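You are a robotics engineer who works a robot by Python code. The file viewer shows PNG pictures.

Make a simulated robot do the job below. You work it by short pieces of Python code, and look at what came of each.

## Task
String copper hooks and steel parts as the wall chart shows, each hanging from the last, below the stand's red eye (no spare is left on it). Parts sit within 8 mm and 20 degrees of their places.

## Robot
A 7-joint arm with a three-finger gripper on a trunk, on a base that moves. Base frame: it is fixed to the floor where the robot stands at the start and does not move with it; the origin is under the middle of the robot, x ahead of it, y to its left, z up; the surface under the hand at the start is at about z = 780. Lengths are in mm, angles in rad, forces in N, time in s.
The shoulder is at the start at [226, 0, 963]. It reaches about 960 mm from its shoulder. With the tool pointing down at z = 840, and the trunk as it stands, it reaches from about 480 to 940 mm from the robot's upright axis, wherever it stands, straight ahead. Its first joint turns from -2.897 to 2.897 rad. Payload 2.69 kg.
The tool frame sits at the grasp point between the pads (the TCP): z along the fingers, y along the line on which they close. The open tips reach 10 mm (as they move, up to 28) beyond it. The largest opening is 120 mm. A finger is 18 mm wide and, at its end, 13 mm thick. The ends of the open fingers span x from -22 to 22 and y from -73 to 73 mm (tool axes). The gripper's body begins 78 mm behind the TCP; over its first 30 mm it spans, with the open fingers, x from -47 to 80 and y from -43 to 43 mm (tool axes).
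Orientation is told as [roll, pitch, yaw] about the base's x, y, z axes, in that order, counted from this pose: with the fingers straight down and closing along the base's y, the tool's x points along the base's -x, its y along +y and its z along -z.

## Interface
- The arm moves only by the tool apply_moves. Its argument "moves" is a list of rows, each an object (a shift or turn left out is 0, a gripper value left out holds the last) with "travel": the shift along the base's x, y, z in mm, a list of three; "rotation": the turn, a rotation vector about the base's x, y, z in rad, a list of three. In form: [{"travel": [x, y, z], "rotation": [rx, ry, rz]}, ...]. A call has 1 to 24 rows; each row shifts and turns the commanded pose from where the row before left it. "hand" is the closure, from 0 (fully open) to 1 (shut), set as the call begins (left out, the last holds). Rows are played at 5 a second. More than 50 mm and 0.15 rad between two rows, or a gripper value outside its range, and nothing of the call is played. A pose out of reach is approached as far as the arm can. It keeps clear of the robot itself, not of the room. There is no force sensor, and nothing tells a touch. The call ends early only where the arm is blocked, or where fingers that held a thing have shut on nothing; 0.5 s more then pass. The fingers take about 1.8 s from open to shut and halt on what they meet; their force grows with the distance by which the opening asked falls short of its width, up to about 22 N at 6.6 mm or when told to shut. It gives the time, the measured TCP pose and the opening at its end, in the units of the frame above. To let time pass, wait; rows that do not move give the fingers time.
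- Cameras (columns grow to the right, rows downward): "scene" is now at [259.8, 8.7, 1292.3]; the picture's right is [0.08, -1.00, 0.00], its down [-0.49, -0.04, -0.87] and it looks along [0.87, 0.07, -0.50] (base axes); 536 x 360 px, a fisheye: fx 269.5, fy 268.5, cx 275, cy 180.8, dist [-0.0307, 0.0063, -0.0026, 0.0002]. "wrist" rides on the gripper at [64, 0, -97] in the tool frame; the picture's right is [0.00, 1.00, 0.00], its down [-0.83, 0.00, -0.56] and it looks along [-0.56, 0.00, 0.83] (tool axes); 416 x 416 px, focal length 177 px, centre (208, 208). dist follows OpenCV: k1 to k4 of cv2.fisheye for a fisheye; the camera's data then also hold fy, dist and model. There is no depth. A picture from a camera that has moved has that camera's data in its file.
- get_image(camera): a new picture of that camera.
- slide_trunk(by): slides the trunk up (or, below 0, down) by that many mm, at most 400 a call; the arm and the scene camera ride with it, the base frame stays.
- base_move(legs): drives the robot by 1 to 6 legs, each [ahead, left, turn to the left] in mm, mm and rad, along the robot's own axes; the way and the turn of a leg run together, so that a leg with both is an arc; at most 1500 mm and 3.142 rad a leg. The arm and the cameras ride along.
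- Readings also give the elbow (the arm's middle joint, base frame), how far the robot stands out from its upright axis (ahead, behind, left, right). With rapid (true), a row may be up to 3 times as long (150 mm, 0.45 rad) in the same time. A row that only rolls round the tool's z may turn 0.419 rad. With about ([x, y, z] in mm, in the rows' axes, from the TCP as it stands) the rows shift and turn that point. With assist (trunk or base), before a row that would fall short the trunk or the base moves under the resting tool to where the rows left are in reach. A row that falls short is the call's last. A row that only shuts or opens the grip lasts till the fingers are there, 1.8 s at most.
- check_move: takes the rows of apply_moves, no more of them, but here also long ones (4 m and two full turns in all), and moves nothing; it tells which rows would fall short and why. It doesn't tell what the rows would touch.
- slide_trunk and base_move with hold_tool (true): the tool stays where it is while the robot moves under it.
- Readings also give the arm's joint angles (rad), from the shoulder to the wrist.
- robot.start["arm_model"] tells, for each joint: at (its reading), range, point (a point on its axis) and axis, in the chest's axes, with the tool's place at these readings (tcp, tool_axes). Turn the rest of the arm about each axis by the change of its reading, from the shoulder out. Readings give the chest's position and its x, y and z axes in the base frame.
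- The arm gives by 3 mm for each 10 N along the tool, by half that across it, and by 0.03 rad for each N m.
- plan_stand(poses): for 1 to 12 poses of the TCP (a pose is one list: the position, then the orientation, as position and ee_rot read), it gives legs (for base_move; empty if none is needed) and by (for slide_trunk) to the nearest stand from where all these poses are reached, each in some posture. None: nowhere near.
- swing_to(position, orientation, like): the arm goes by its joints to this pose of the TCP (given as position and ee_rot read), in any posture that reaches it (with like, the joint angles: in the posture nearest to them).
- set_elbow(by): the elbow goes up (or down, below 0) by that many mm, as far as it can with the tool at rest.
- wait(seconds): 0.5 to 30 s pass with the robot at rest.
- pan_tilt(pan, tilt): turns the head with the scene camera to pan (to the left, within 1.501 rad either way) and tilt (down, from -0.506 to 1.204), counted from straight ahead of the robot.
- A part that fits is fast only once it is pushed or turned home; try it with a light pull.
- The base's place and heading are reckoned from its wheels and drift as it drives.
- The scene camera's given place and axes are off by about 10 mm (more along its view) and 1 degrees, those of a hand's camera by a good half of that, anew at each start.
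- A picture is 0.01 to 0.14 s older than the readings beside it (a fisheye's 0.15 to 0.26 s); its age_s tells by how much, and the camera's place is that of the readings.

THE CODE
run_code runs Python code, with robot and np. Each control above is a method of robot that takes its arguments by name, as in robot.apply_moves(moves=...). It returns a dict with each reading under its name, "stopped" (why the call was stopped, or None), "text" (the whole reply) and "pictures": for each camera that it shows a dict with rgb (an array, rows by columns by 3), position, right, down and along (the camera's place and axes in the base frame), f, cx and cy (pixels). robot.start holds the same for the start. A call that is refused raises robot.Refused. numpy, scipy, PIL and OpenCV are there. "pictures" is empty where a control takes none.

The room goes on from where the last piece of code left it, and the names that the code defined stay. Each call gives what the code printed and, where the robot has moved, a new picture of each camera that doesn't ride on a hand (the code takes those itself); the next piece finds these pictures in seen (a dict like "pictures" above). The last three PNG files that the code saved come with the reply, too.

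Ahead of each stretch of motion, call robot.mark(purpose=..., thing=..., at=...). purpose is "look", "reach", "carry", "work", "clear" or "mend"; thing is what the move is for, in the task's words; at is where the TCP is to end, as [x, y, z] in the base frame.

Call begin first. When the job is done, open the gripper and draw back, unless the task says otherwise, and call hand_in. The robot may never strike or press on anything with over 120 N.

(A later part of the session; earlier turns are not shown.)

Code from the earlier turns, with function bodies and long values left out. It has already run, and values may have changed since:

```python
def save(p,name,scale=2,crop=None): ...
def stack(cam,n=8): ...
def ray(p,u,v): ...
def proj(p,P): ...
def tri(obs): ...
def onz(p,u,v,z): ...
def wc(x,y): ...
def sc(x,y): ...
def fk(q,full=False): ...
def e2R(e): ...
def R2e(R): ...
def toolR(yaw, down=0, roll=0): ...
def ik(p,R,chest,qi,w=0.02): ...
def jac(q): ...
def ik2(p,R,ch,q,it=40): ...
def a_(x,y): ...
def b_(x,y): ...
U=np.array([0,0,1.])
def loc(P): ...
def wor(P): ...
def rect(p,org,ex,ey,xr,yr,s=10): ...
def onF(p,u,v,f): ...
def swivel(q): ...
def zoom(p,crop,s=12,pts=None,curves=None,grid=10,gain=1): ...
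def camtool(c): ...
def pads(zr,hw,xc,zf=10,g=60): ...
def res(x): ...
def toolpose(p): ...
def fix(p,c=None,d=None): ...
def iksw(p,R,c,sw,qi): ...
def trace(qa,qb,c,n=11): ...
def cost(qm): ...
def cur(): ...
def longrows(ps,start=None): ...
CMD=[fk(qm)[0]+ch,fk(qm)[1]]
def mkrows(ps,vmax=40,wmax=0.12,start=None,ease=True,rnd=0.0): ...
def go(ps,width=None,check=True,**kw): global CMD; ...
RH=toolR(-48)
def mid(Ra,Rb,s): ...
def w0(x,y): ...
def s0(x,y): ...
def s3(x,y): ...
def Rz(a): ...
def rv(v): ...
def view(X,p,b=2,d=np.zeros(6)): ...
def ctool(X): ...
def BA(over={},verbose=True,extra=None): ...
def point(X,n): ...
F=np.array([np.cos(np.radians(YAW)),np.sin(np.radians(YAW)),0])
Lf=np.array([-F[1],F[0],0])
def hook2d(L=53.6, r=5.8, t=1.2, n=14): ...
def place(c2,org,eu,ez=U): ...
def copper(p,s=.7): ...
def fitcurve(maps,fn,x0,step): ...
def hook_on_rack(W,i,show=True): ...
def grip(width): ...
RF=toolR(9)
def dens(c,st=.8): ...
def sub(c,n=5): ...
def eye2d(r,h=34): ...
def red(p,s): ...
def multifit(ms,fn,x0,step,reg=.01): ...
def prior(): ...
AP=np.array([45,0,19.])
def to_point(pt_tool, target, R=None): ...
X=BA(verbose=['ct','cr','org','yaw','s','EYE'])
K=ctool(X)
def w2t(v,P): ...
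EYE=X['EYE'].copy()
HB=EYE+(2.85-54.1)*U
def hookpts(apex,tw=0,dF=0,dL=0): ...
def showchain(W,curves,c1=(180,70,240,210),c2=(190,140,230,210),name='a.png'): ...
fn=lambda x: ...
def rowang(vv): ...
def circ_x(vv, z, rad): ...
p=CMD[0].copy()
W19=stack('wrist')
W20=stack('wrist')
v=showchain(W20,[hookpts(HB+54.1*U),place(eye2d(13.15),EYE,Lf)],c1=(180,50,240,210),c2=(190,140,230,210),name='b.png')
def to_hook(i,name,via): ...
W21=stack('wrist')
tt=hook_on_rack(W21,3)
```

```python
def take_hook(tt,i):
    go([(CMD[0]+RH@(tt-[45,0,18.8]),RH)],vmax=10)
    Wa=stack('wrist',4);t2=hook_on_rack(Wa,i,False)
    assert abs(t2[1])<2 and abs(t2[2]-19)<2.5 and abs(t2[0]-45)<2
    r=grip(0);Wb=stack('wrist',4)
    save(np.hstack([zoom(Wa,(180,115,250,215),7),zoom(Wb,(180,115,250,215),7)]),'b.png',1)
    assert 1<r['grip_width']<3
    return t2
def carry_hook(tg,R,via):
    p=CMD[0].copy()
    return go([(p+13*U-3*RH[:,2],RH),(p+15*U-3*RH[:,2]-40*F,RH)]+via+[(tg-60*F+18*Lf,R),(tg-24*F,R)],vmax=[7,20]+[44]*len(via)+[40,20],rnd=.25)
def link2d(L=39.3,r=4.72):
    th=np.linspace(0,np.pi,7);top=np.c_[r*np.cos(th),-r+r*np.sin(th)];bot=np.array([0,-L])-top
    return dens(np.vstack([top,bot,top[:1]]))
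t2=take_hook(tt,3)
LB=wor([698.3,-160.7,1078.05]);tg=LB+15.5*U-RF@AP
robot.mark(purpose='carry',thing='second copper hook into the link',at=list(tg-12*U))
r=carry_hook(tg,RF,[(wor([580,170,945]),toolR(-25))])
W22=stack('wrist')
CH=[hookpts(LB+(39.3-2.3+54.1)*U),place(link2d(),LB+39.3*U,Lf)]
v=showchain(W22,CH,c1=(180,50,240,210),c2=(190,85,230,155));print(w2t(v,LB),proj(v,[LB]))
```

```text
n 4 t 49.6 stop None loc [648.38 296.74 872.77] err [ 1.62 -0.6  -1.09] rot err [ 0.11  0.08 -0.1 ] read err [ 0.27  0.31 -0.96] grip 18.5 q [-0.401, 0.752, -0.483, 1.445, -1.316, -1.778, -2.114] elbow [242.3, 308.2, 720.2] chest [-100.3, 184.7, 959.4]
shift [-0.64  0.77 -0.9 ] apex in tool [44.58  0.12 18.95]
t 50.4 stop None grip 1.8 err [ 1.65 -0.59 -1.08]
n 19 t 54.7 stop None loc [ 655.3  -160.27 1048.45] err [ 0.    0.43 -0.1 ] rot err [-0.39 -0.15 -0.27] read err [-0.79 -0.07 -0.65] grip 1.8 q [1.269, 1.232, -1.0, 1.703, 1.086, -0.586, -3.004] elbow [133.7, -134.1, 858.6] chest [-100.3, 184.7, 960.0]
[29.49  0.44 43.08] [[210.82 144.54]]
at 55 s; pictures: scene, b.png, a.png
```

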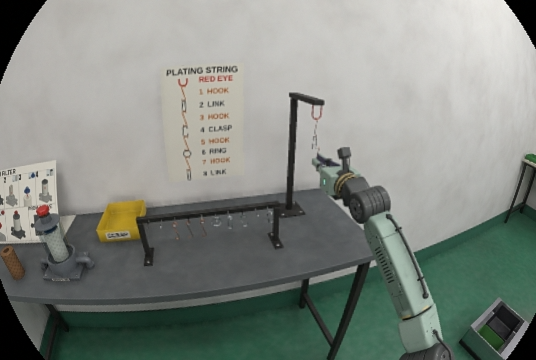

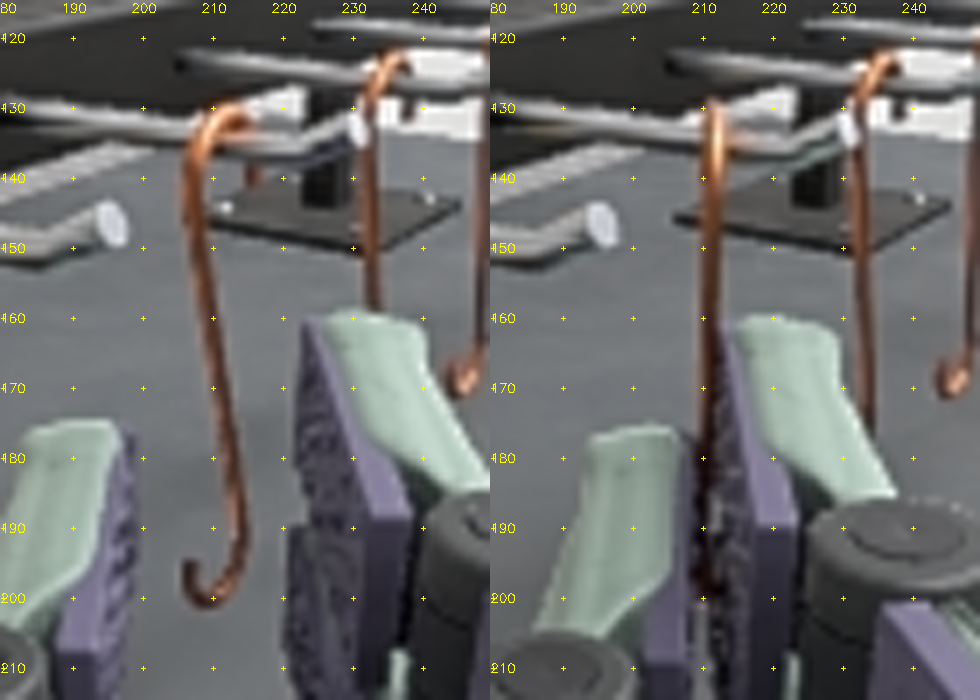

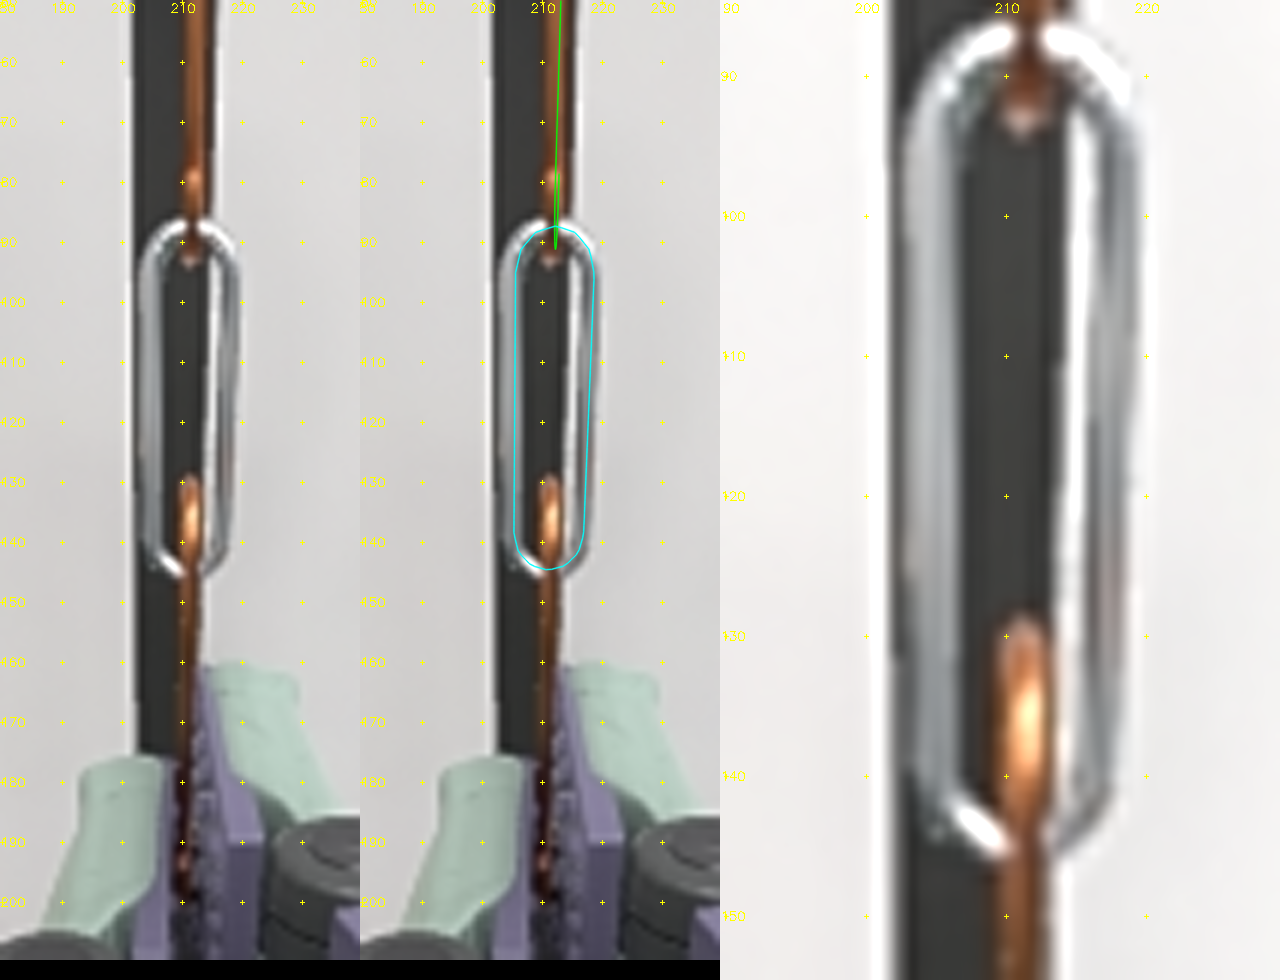

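```python
p=CMD[0].copy()
r=go([(p+23.2*F+.2*Lf,RF)],vmax=8)
W23=stack('wrist');S23=stack('scene')
v=showchain(W23,CH,c1=(180,50,240,210),c2=(190,85,230,165));print(w2t(v,LB),proj(v,[LB]))
```

```text
n 4 t 55.7 stop None loc [ 678.69 -159.48 1048.89] err [0.19 1.02 0.34] rot err [-0.36 -0.05 -0.2 ] read err [-1.23  0.28  1.05] grip 1.8 q [1.265, 1.346, -1.112, 1.635, 1.093, -0.475, -2.913] elbow [139.2, -142.8, 895.1] chest [-100.3, 184.7, 959.4]
[29.13  1.34 19.65] [[212.82 153.58]]
at 56 s; pictures: scene, a.png
```

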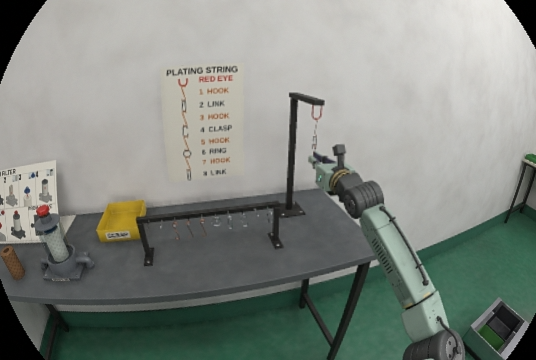

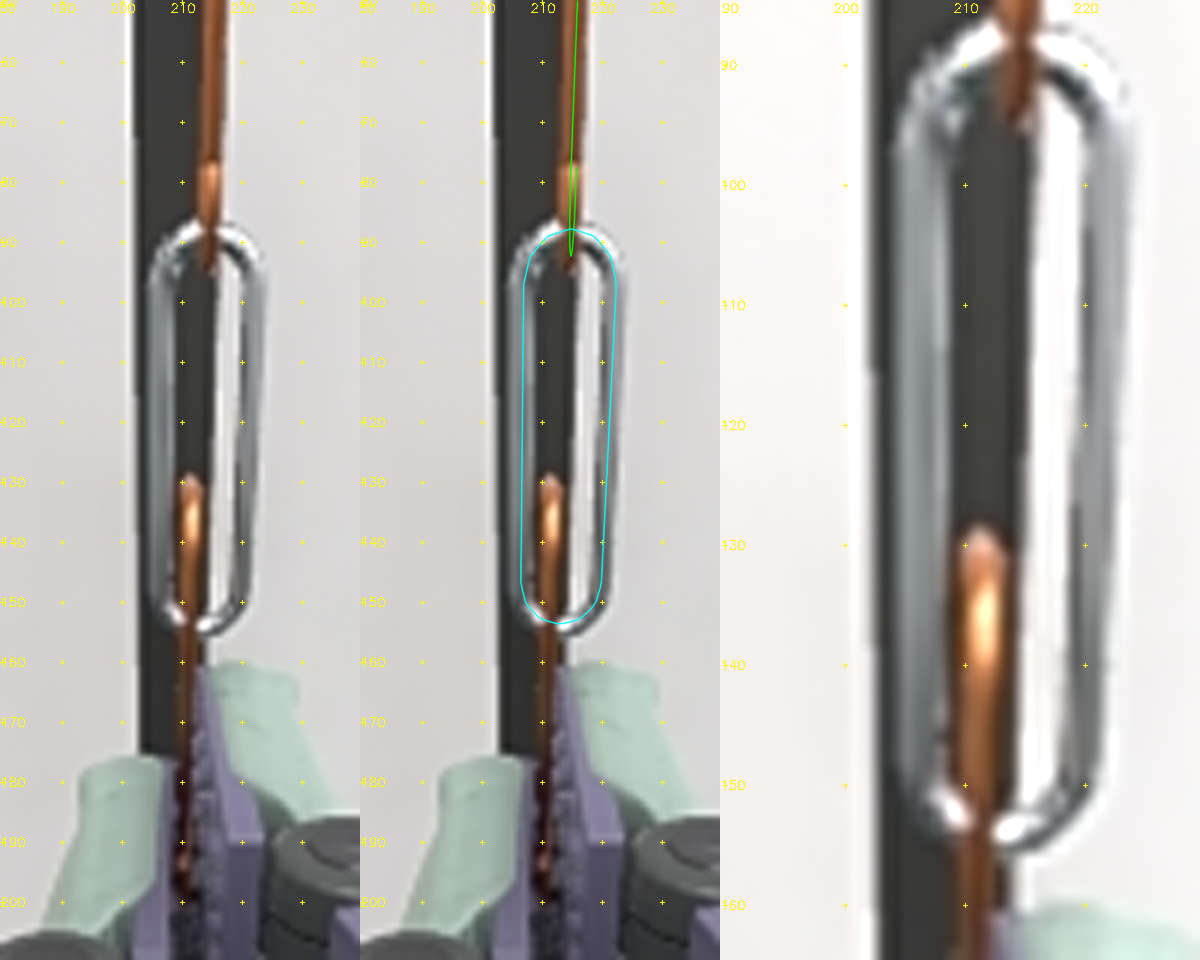

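```python
p=CMD[0].copy()
r=go([(p+.5*F-1.2*Lf-5*U,RF),(p+.5*F-1.2*Lf-13.1*U,RF)],vmax=5.5)
W24=stack('wrist')
v=showchain(W24,CH,c1=(180,50,240,210),c2=(190,100,230,155));print(w2t(v,LB),proj(v,[LB]))
```

```text
n 4 t 57.0 stop None loc [ 680.1  -160.28 1035.54] err [1.1  1.42 0.09] rot err [-0.36 -0.09  0.23] read err [-0.21 -0.48  0.25] grip 1.8 q [1.311, 1.417, -1.23, 1.632, 1.103, -0.363, -2.836] elbow [125.7, -149.4, 918.7] chest [-100.3, 184.7, 959.7]
[42.47  0.77 18.26] [[212.51 134.32]]
at 57 s; pictures: scene, a.png
```

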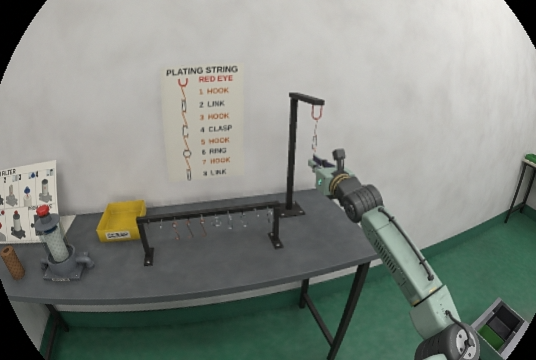

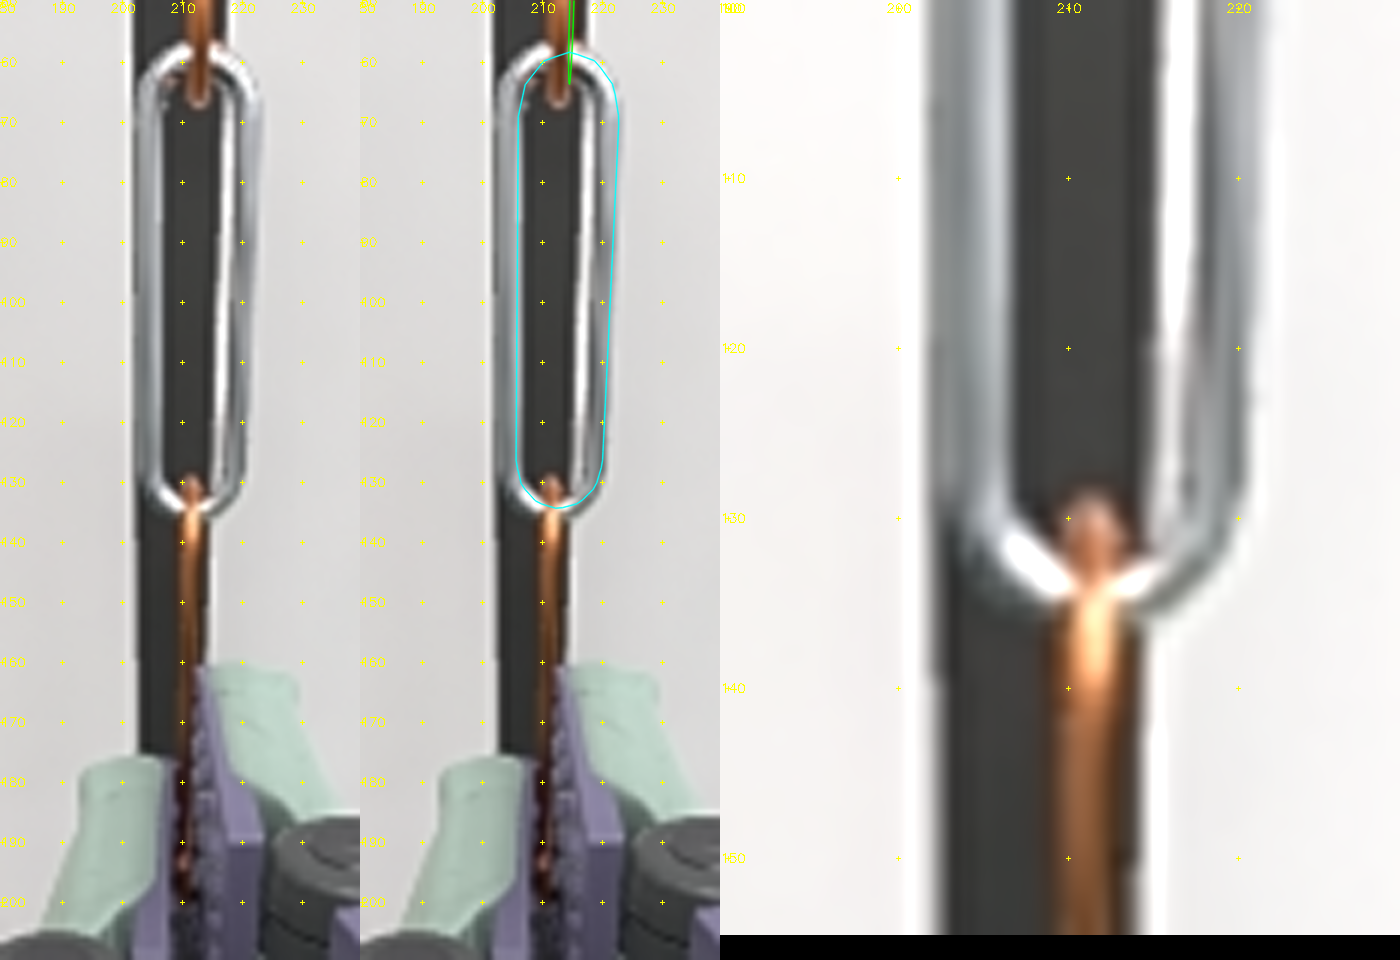

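```python
robot.mark(purpose='clear',thing='second copper hook',at=list(CMD[0]-35*F))
grip(27)
W25=stack('wrist')
CH.append(hookpts(LB+2.2*U))
v=showchain(W25,CH,c1=(180,50,240,210),c2=(190,125,230,210),name='b.png')
assert copper(W25)[150:175,204:218].max(1).min()>12
RC=toolR(9,0,-4.7)
G=point(X,'t-5')-22.2*U-2.2*Lf-20.5*F
robot.mark(purpose='reach',thing='steel clasp',at=list(G))
r=go([(CMD[0]-35*F,RF),(wor([605,-120,995]),RF),(G-42*F+15*U-15*Lf,RC),(G-32*F,RC)],vmax=[20,32,36,20],rnd=.3)
W26=stack('wrist');save(zoom(W26,(170,130,260,215),11),'a.png',1)
```

```text
t 57.7 stop None grip 26.8 err [1.1  1.41 0.2 ]
n 10 t 60.7 stop None loc [605.06 -24.97 896.35] err [-0.22  0.28  0.34] rot err [-0.04  0.1   0.03] read err [-1.32  0.46 -0.71] grip 26.8 q [1.47, 0.934, -1.395, 2.15, 0.389, -0.574, -2.611] elbow [62.4, -101.6, 754.2] chest [-100.3, 184.7, 959.7]
at 61 s; pictures: scene, b.png, a.png
```

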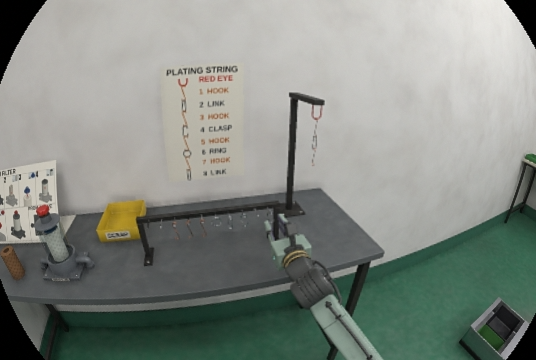

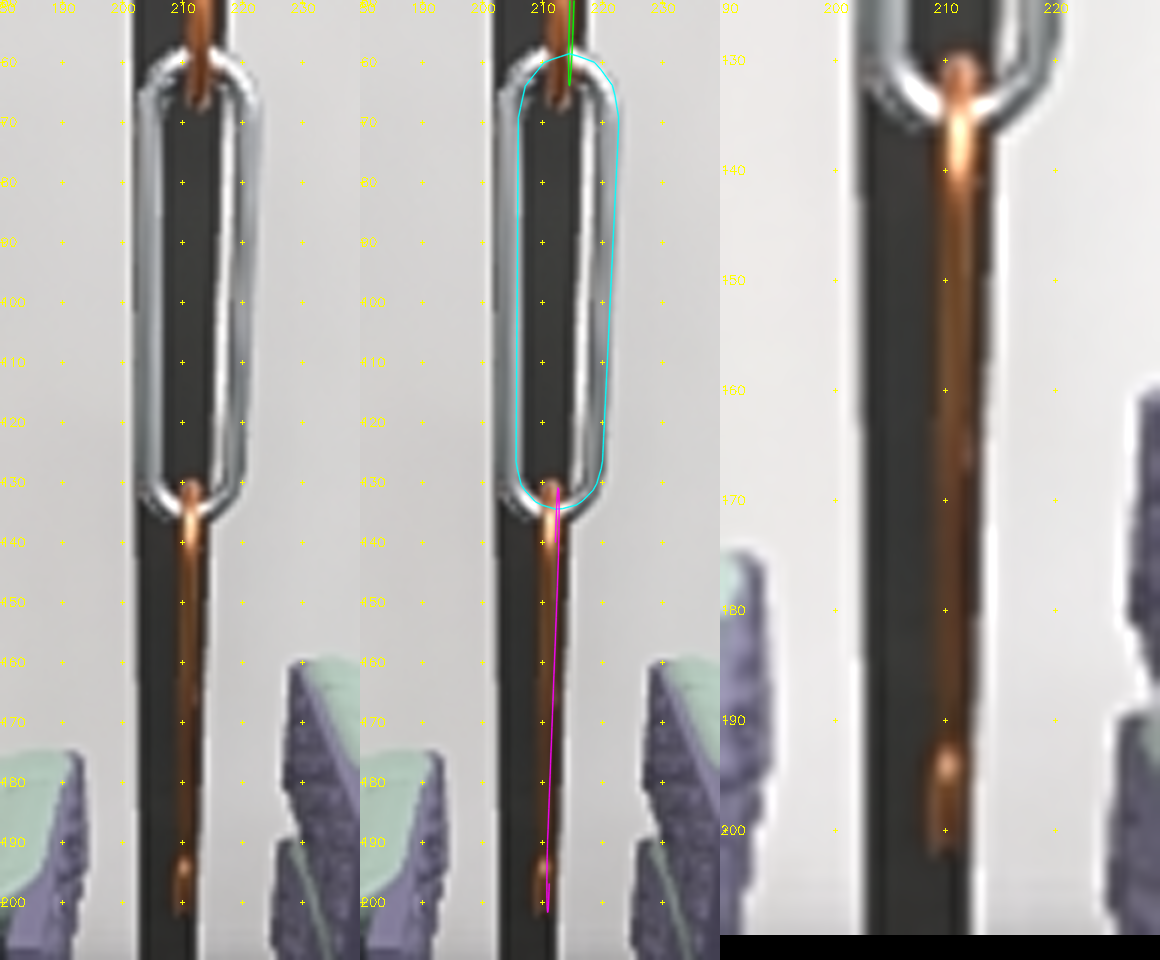

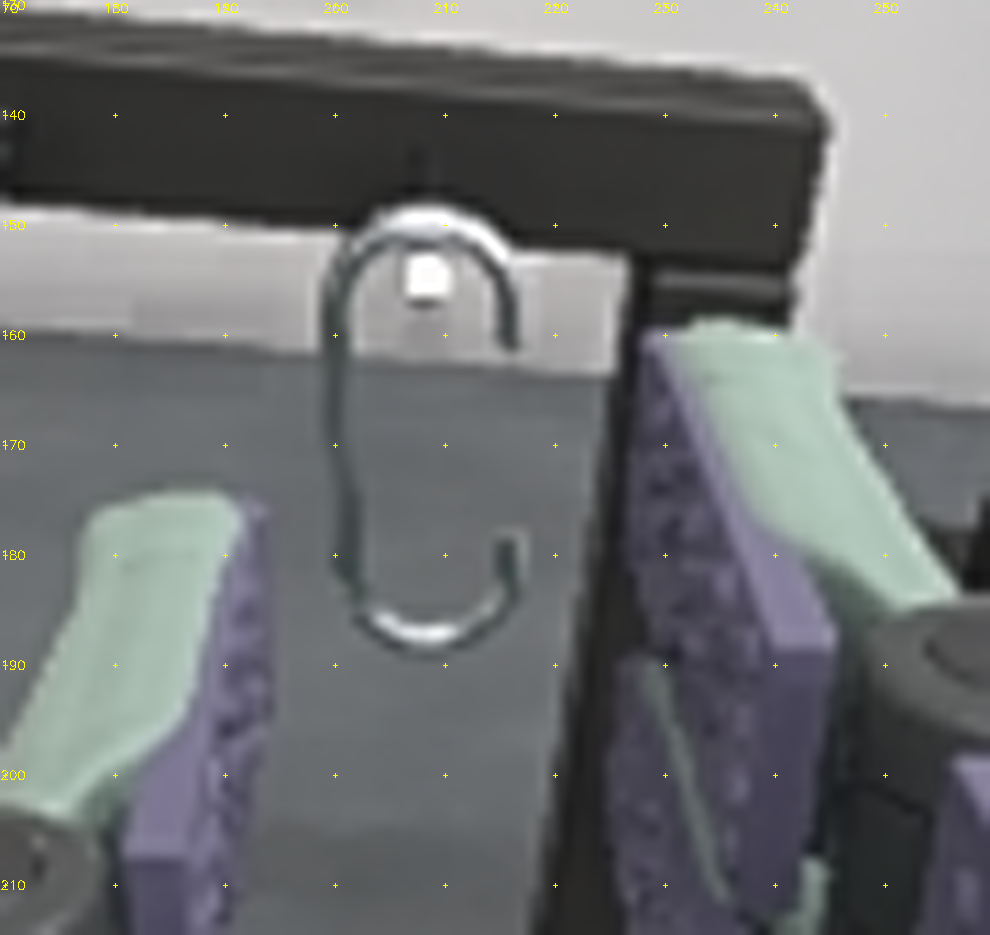

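```python
def at_z(u,vv,z):
    o,d=ray(K,u,vv);return o+d*(z-o[2])/d[2]
v=view(X,W26);z=w2t(v,point(X,'t-5'));print(z)
P={n:at_z(*u,z[2]) for n,u in dict(top=(208.3,150.2),bot=(208.2,187.7),L1=(200,159),L2=(201.2,180),R1=(215.7,159),R2=(215.7,180)).items()};print(P)
yc=np.mean([P[k][1] for k in('L1','L2','R1','R2')])
d=RC@np.array([P['top'][0]-22,yc,z[2]-20.5]);print(loc(d))
r=go([(CMD[0]+d-14*F,RC),(CMD[0]+d,RC)],vmax=11)
W27=stack('wrist');print(w2t(view(X,W27),point(X,'t-5')))
grip(14.3)
W28=stack('wrist');save(np.hstack([zoom(W27,(175,140,245,220),11),zoom(W28,(175,140,245,220),11)]),'a.png',1)
```

```text
[22.04 -0.07 52.67]
{'top': array([22.11, -1.47, 52.67]), 'bot': array([-15.51,  -1.22,  52.67]), 'L1': array([14.05, -9.04, 52.67]), 'L2': array([-7.02, -8.21, 52.67]), 'R1': array([14.12,  5.42, 52.67]), 'R2': array([-6.97,  6.11, 52.67])}
[32.17  1.43 -0.01]
n 4 t 61.8 stop None loc [637.44 -24.98 896.15] err [-0.   -1.17  0.15] rot err [-0.   0.1  0.1] read err [-0.65  0.51 -0.5 ] grip 26.8 q [1.368, 0.951, -1.353, 2.059, 0.363, -0.562, -2.59] elbow [93.5, -99.0, 758.3] chest [-100.2, 184.7, 959.6]
[22.18 -0.08 20.3 ]
t 62.9 stop None grip 17.4 err [ 0.01 -1.19  0.17]
at 63 s; pictures: scene, a.png
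```

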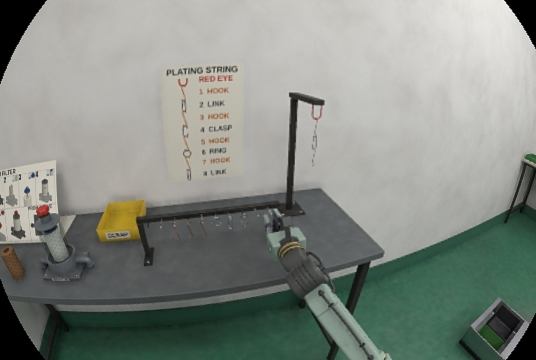

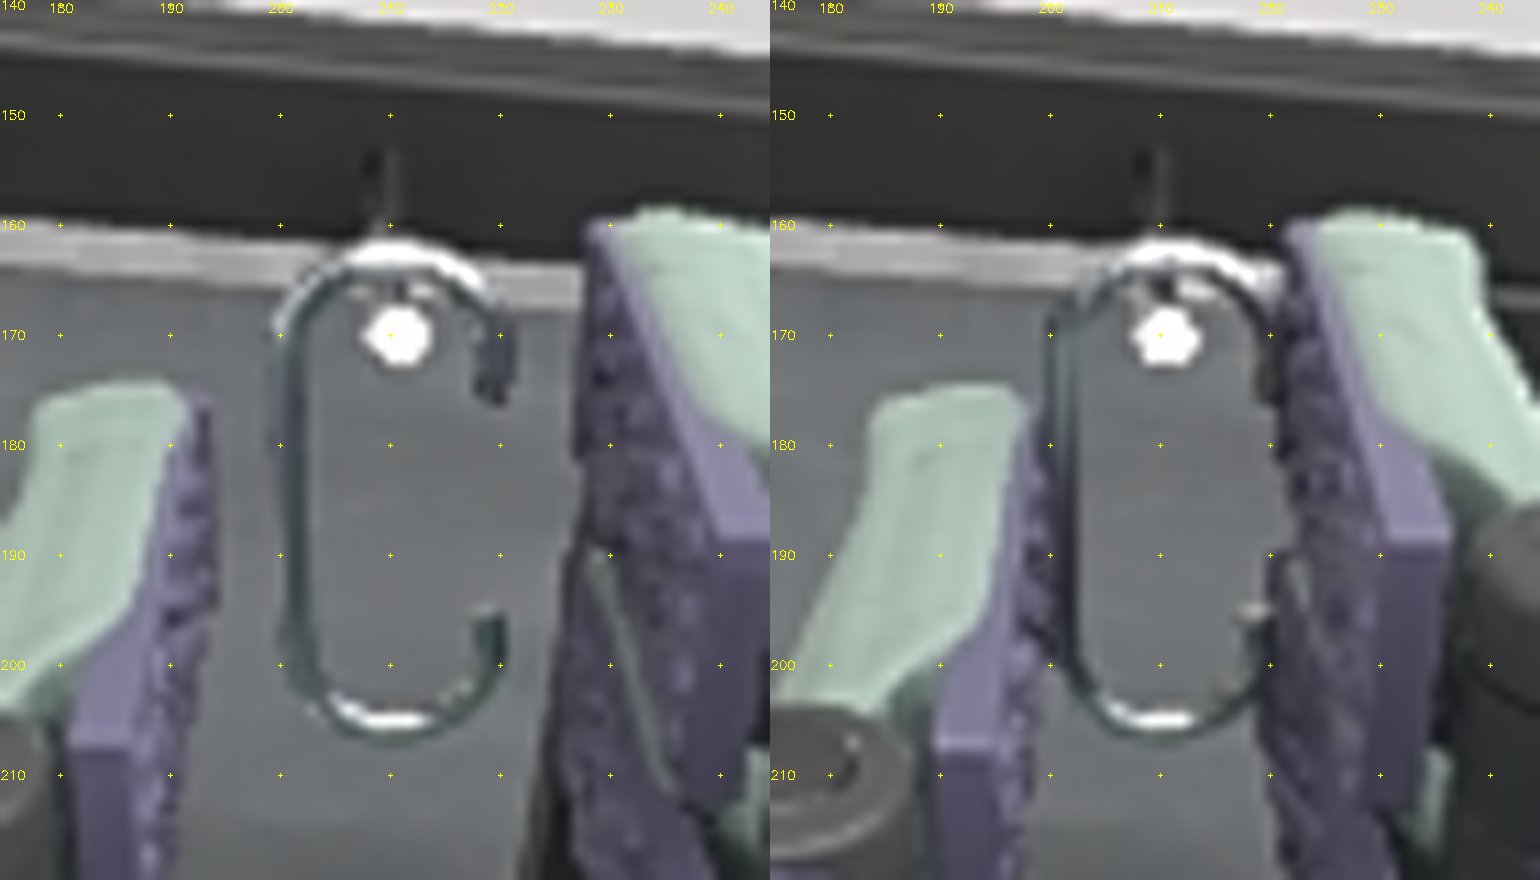

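```python
CT=at_z(210.5,163.3,20.3);print(CT,at_z(210.3,205.7,20.3))
HB=wor([698.5,-160.3,1026.0])
def carry_part(tg,R,name,R0_=None,low=False):
    robot.mark(purpose='carry',thing=name,at=list(tg-10*U))
    p=CMD[0].copy();R0_=CMD[1]
    via=[(p+35*U-42*F-20*Lf,R0_)] if not low else [(p+8*U-44*F-25*Lf,R0_),(wor([loc(p)[0]-44,-110,tg[2]]),R)]
    return go([(p+6.5*U,R0_),(p+8*U-30*F,R0_)]+via+[(tg-55*F-(0 if low else 10)*U+15*Lf,R),(tg-22*F,R)],vmax=[4.5,14,30]+[42]*len(via)+[20],rnd=.2)
r=carry_part(HB+13*U-1*F-RC@CT,RC,'steel clasp onto the second hook')
W29=stack('wrist');CH[2]=hookpts(HB+54.1*U)
v=showchain(W29,CH,c1=(175,60,235,220),c2=(190,145,230,215));print(w2t(v,HB),proj(v,[HB,HB+7*U-5.8*F]))
```

```text
[21.68 -0.19 20.3 ] [-16.1    0.25  20.3 ]
n 11 t 65.6 stop None loc [ 655.32 -162.81 1017.49] err [ 0.12 -0.54  0.08] rot err [-0.1   0.08  0.2 ] read err [-0.83 -1.31 -0.7 ] grip 17.4 q [1.422, 1.536, -1.396, 1.714, 0.92, -0.223, -2.59] elbow [89.1, -163.0, 955.0] chest [-100.3, 184.7, 959.3]
[ 8.74 -1.63 43.18] [[208.11 168.38]
 [208.92 163.08]]
at 66 s; pictures: scene, a.png
```

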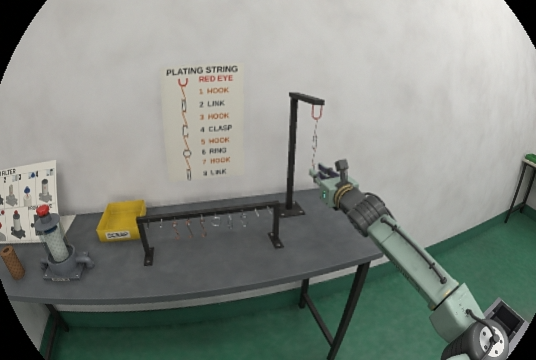

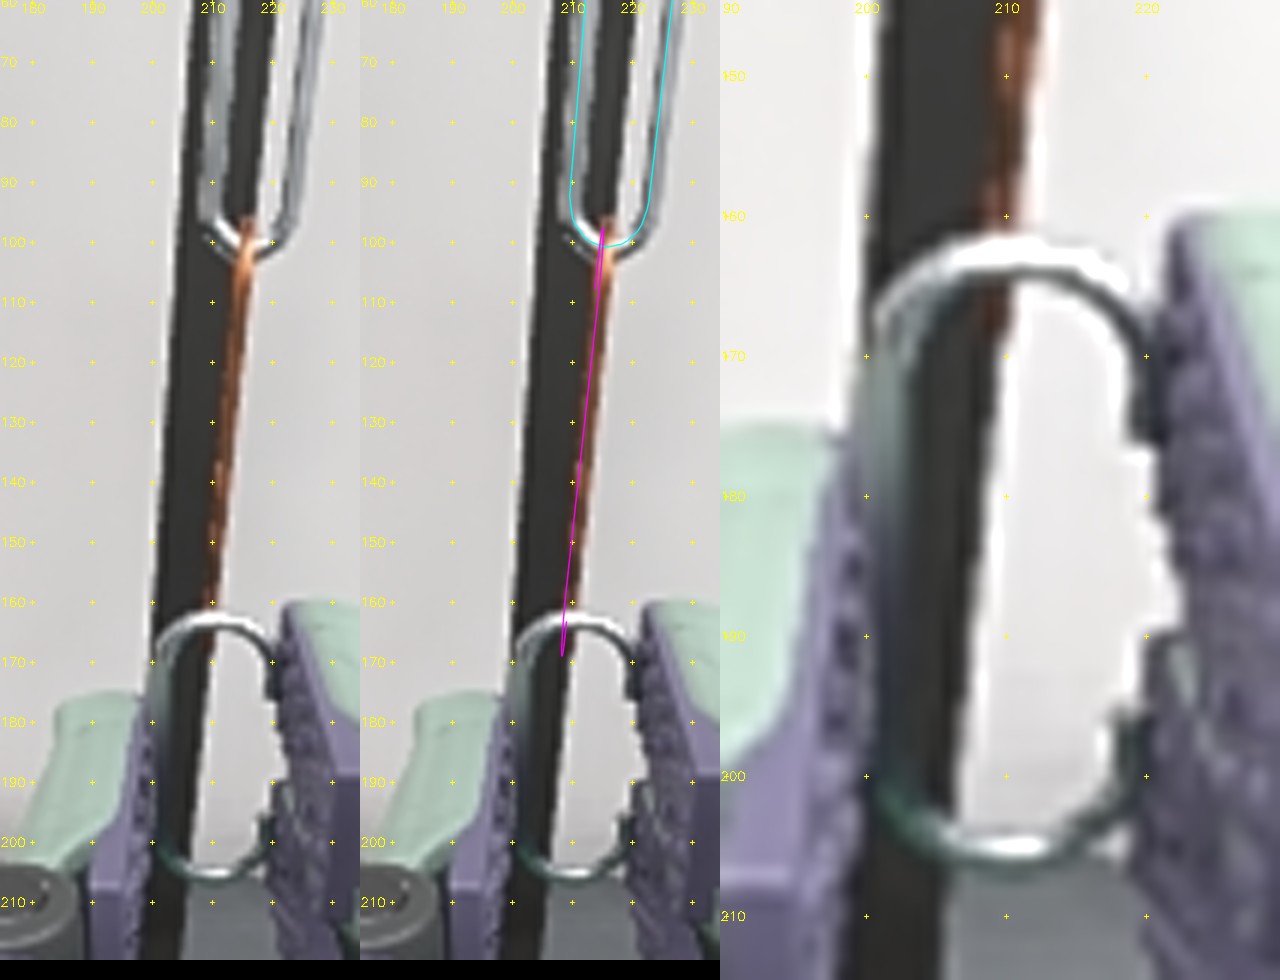

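```python
def thread(fw,dl,dz0,down):
    # forward, a short halt so that the corner is not cut, then down
    global CMD
    p=CMD[0].copy();R=CMD[1];s=dl*Lf+dz0*U
    pts=[p,p+.3*fw*F+s,p+.65*fw*F+s,p+(fw-2.5)*F+s,p+(fw-.7)*F+s,p+(fw-.5)*F+s-1*U,p+(fw-.3)*F+s-.42*down*U,p+fw*F+s-.8*down*U,p+fw*F+s-down*U]
    rows=[dict(travel=[float(x) for x in b-a],rotation=[0,0,0]) for a,b in zip(pts[:-1],pts[1:])]
    r=robot.apply_moves(moves=rows);CMD=[pts[-1],R];t,Rt=cur()
    print('t',r['t'],r['stopped'],'loc',loc(t),'err',loc(t-CMD[0]),'grip',r['grip_width'],r['joint angles'])
thread(22.6,0,0,10.1)
W30=stack('wrist')
v=showchain(W30,CH,c1=(175,60,235,220),c2=(190,140,230,190));print(w2t(v,HB),proj(v,[HB,HB+7*U-5.8*F]))
```

```text
t 67.6 None loc [ 677.84 -162.86 1007.89] err [ 0.04 -0.59  0.59] grip 17.4 [1.36, 1.522, -1.405, 1.646, 0.89, -0.211, -2.587]
[18.25 -1.   20.67] [[209.35 167.52]
 [210.42 161.12]]
at 68 s; pictures: scene, a.png
```

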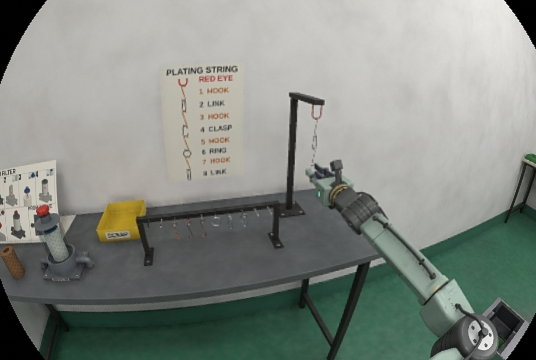

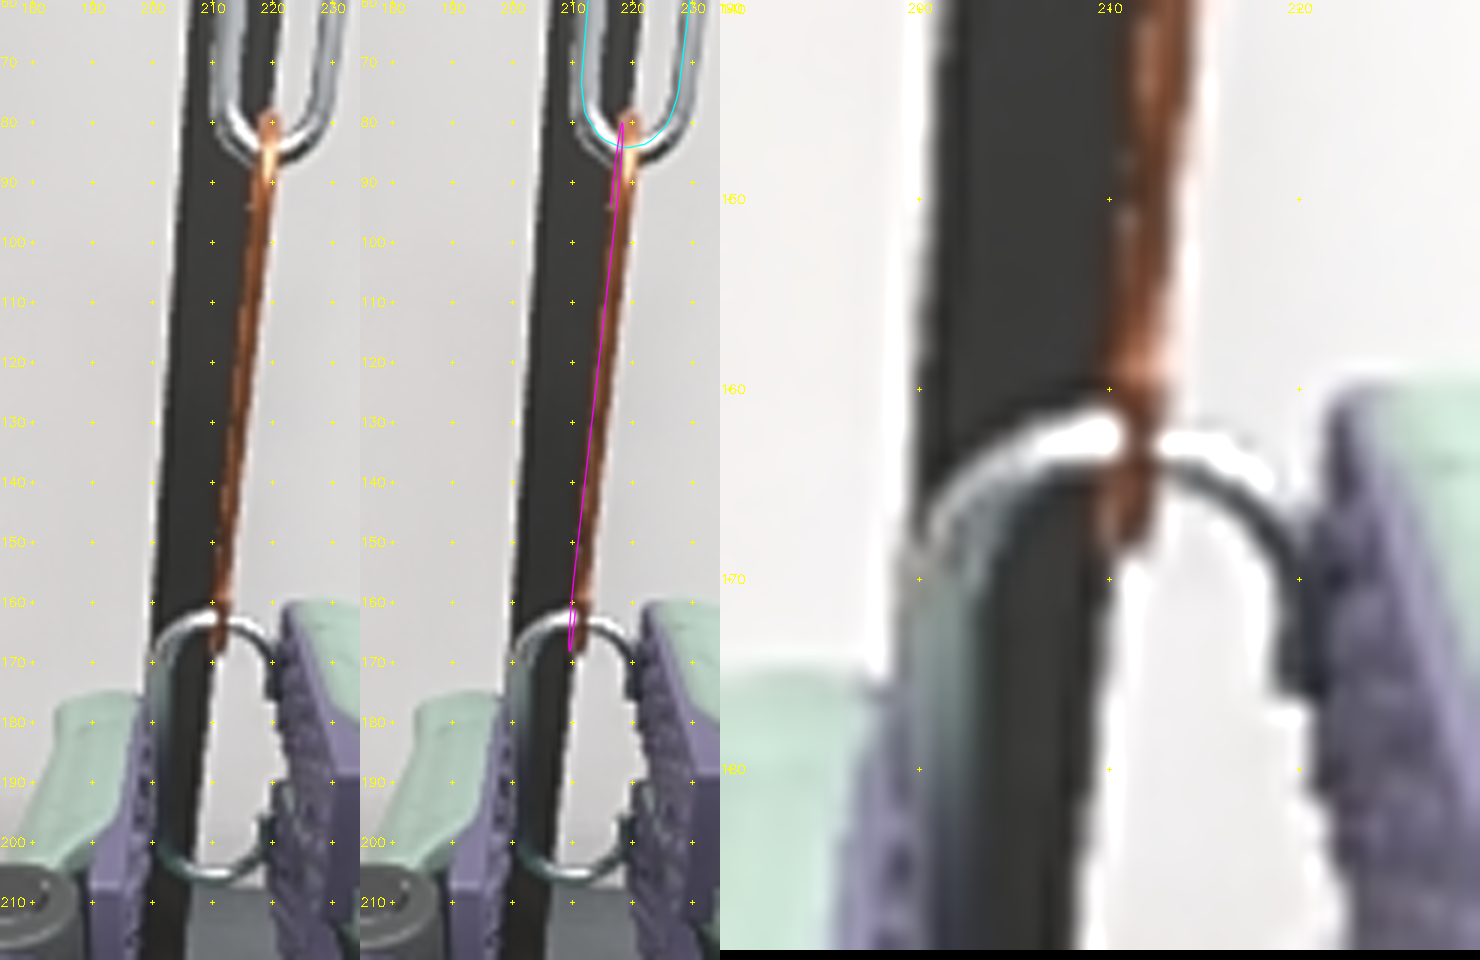

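```python
robot.mark(purpose='clear',thing='steel clasp',at=list(CMD[0]-35*F))
grip(25)
W31=stack('wrist');v=showchain(W31,CH,c1=(175,60,235,220),c2=(190,145,230,215),name='b.png')
assert W31['rgb'][160:168,203:208].max()>180
r=to_hook(2,'third copper hook',[(wor([600,-90,995]),toolR(5)),(wor([565,170,915]),toolR(-28))])
W32=stack('wrist');tt=hook_on_rack(W32,2)
```

```text
t 68.2 stop None grip 24.6 err [ 0.13 -0.62  0.38]
n 18 t 72.3 stop None loc [633.53 279.41 871.13] err [ 0.18 -1.05 -2.08] rot err [0.06 0.09 0.1 ] read err [ 0.34 -0.55 -0.81] grip 24.6 q [-0.253, 0.742, -0.665, 1.545, -1.236, -1.848, -2.128] elbow [250.9, 273.8, 712.7] chest [-100.3, 184.7, 959.7]
shift [-0.49 -1.17 -0.92] apex in tool [46.24 -0.8  42.47]
at 72 s; pictures: scene, b.png, a.png
```

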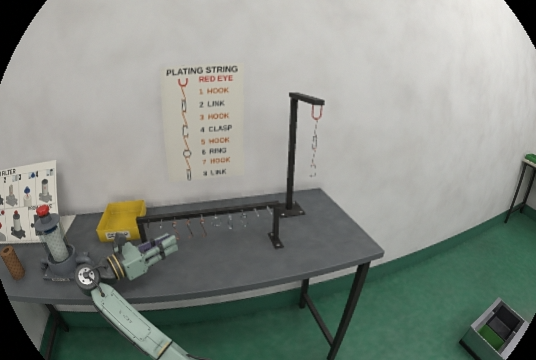

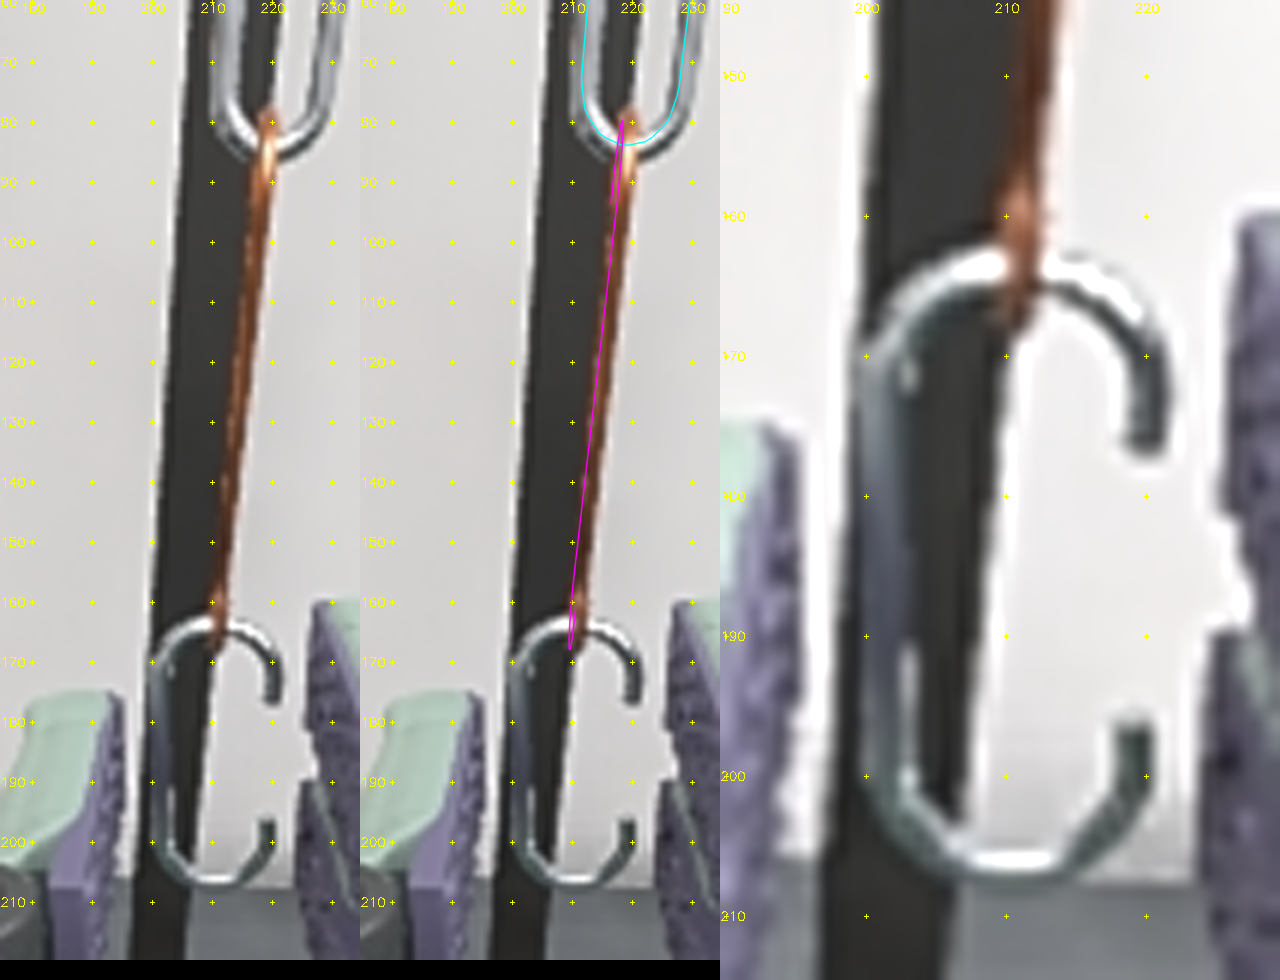

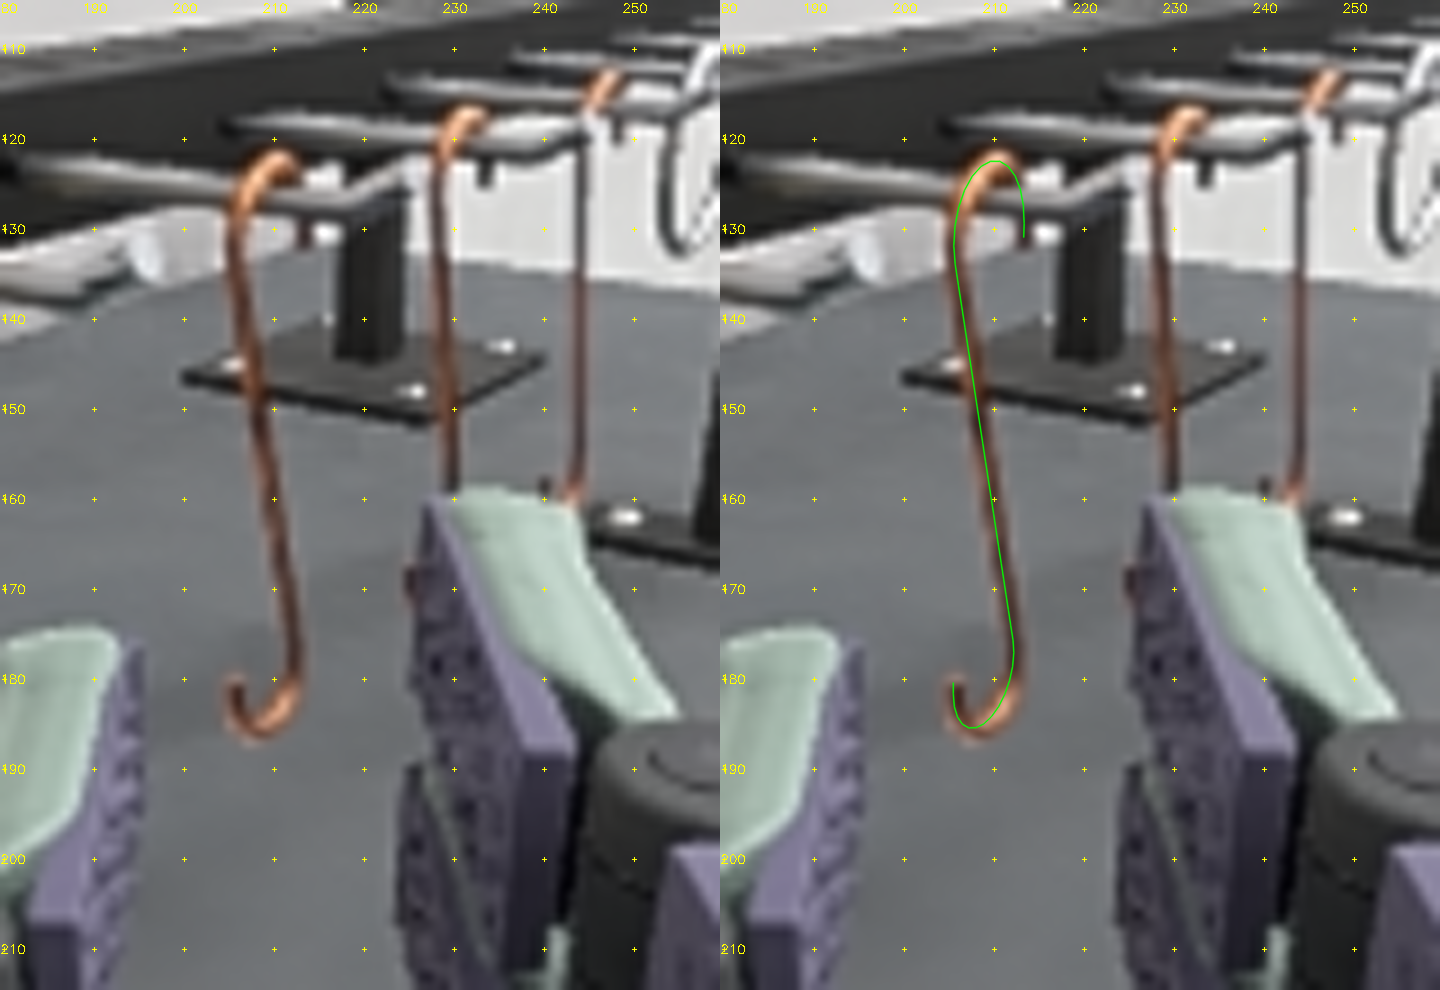

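```python
CB=onF(view(X,W31),210.1,206.6,698.4);print(loc(CB))
t2=take_hook(tt,2)
tg=CB+15.5*U-RF@AP
robot.mark(purpose='carry',thing='third copper hook into the clasp',at=list(tg-13*U))
r=carry_hook(tg,RF,[(wor([575,150,912]),toolR(-25))])
W33=stack('wrist')
def clasp2d(L=37.7,r=7.3,t=3):
    th=np.linspace(0,np.pi,7);top=np.c_[r*np.cos(th),L-r+r*np.sin(th)];top=np.vstack([[r,L-r-t],top]);return np.vstack([top,(top*[1,-1]+[0,L])[::-1]])
CH=CH[:3]+[place(clasp2d(),CB,RC[:,1],RC[:,0])]
v=showchain(W33,CH,c1=(180,50,240,210),c2=(190,85,230,155));print(w2t(v,CB),proj(v,[CB]))
```

```text
[ 698.4  -164.38  990.63]
n 4 t 73.3 stop None loc [647.39 259.91 872.76] err [ 0.47 -1.14 -1.69] rot err [ 0.03 -0.    0.12] read err [-0.09  0.18 -0.86] grip 24.6 q [-0.267, 0.723, -0.579, 1.539, -1.257, -1.772, -2.135] elbow [245.4, 274.7, 712.4] chest [-100.3, 184.7, 959.9]
shift [-0.46  0.58 -1.39] apex in tool [44.07  0.15 20.38]
t 74.3 stop None grip 2.2 err [ 0.57 -1.25 -1.48]
n 18 t 78.4 stop None loc [ 655.59 -165.52  960.39] err [ 0.19 -1.14 -0.73] rot err [-0.28  0.18  0.14] read err [-1.5  -0.85 -0.73] grip 2.2 q [1.379, 1.211, -1.243, 1.717, 1.051, -0.367, -2.965] elbow [98.8, -140.7, 842.8] chest [-100.3, 186.2, 961.0]
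[30.38 -0.89 42.71] [[209.24 143.53]]
at 78 s; pictures: scene, b.png, a.png
```

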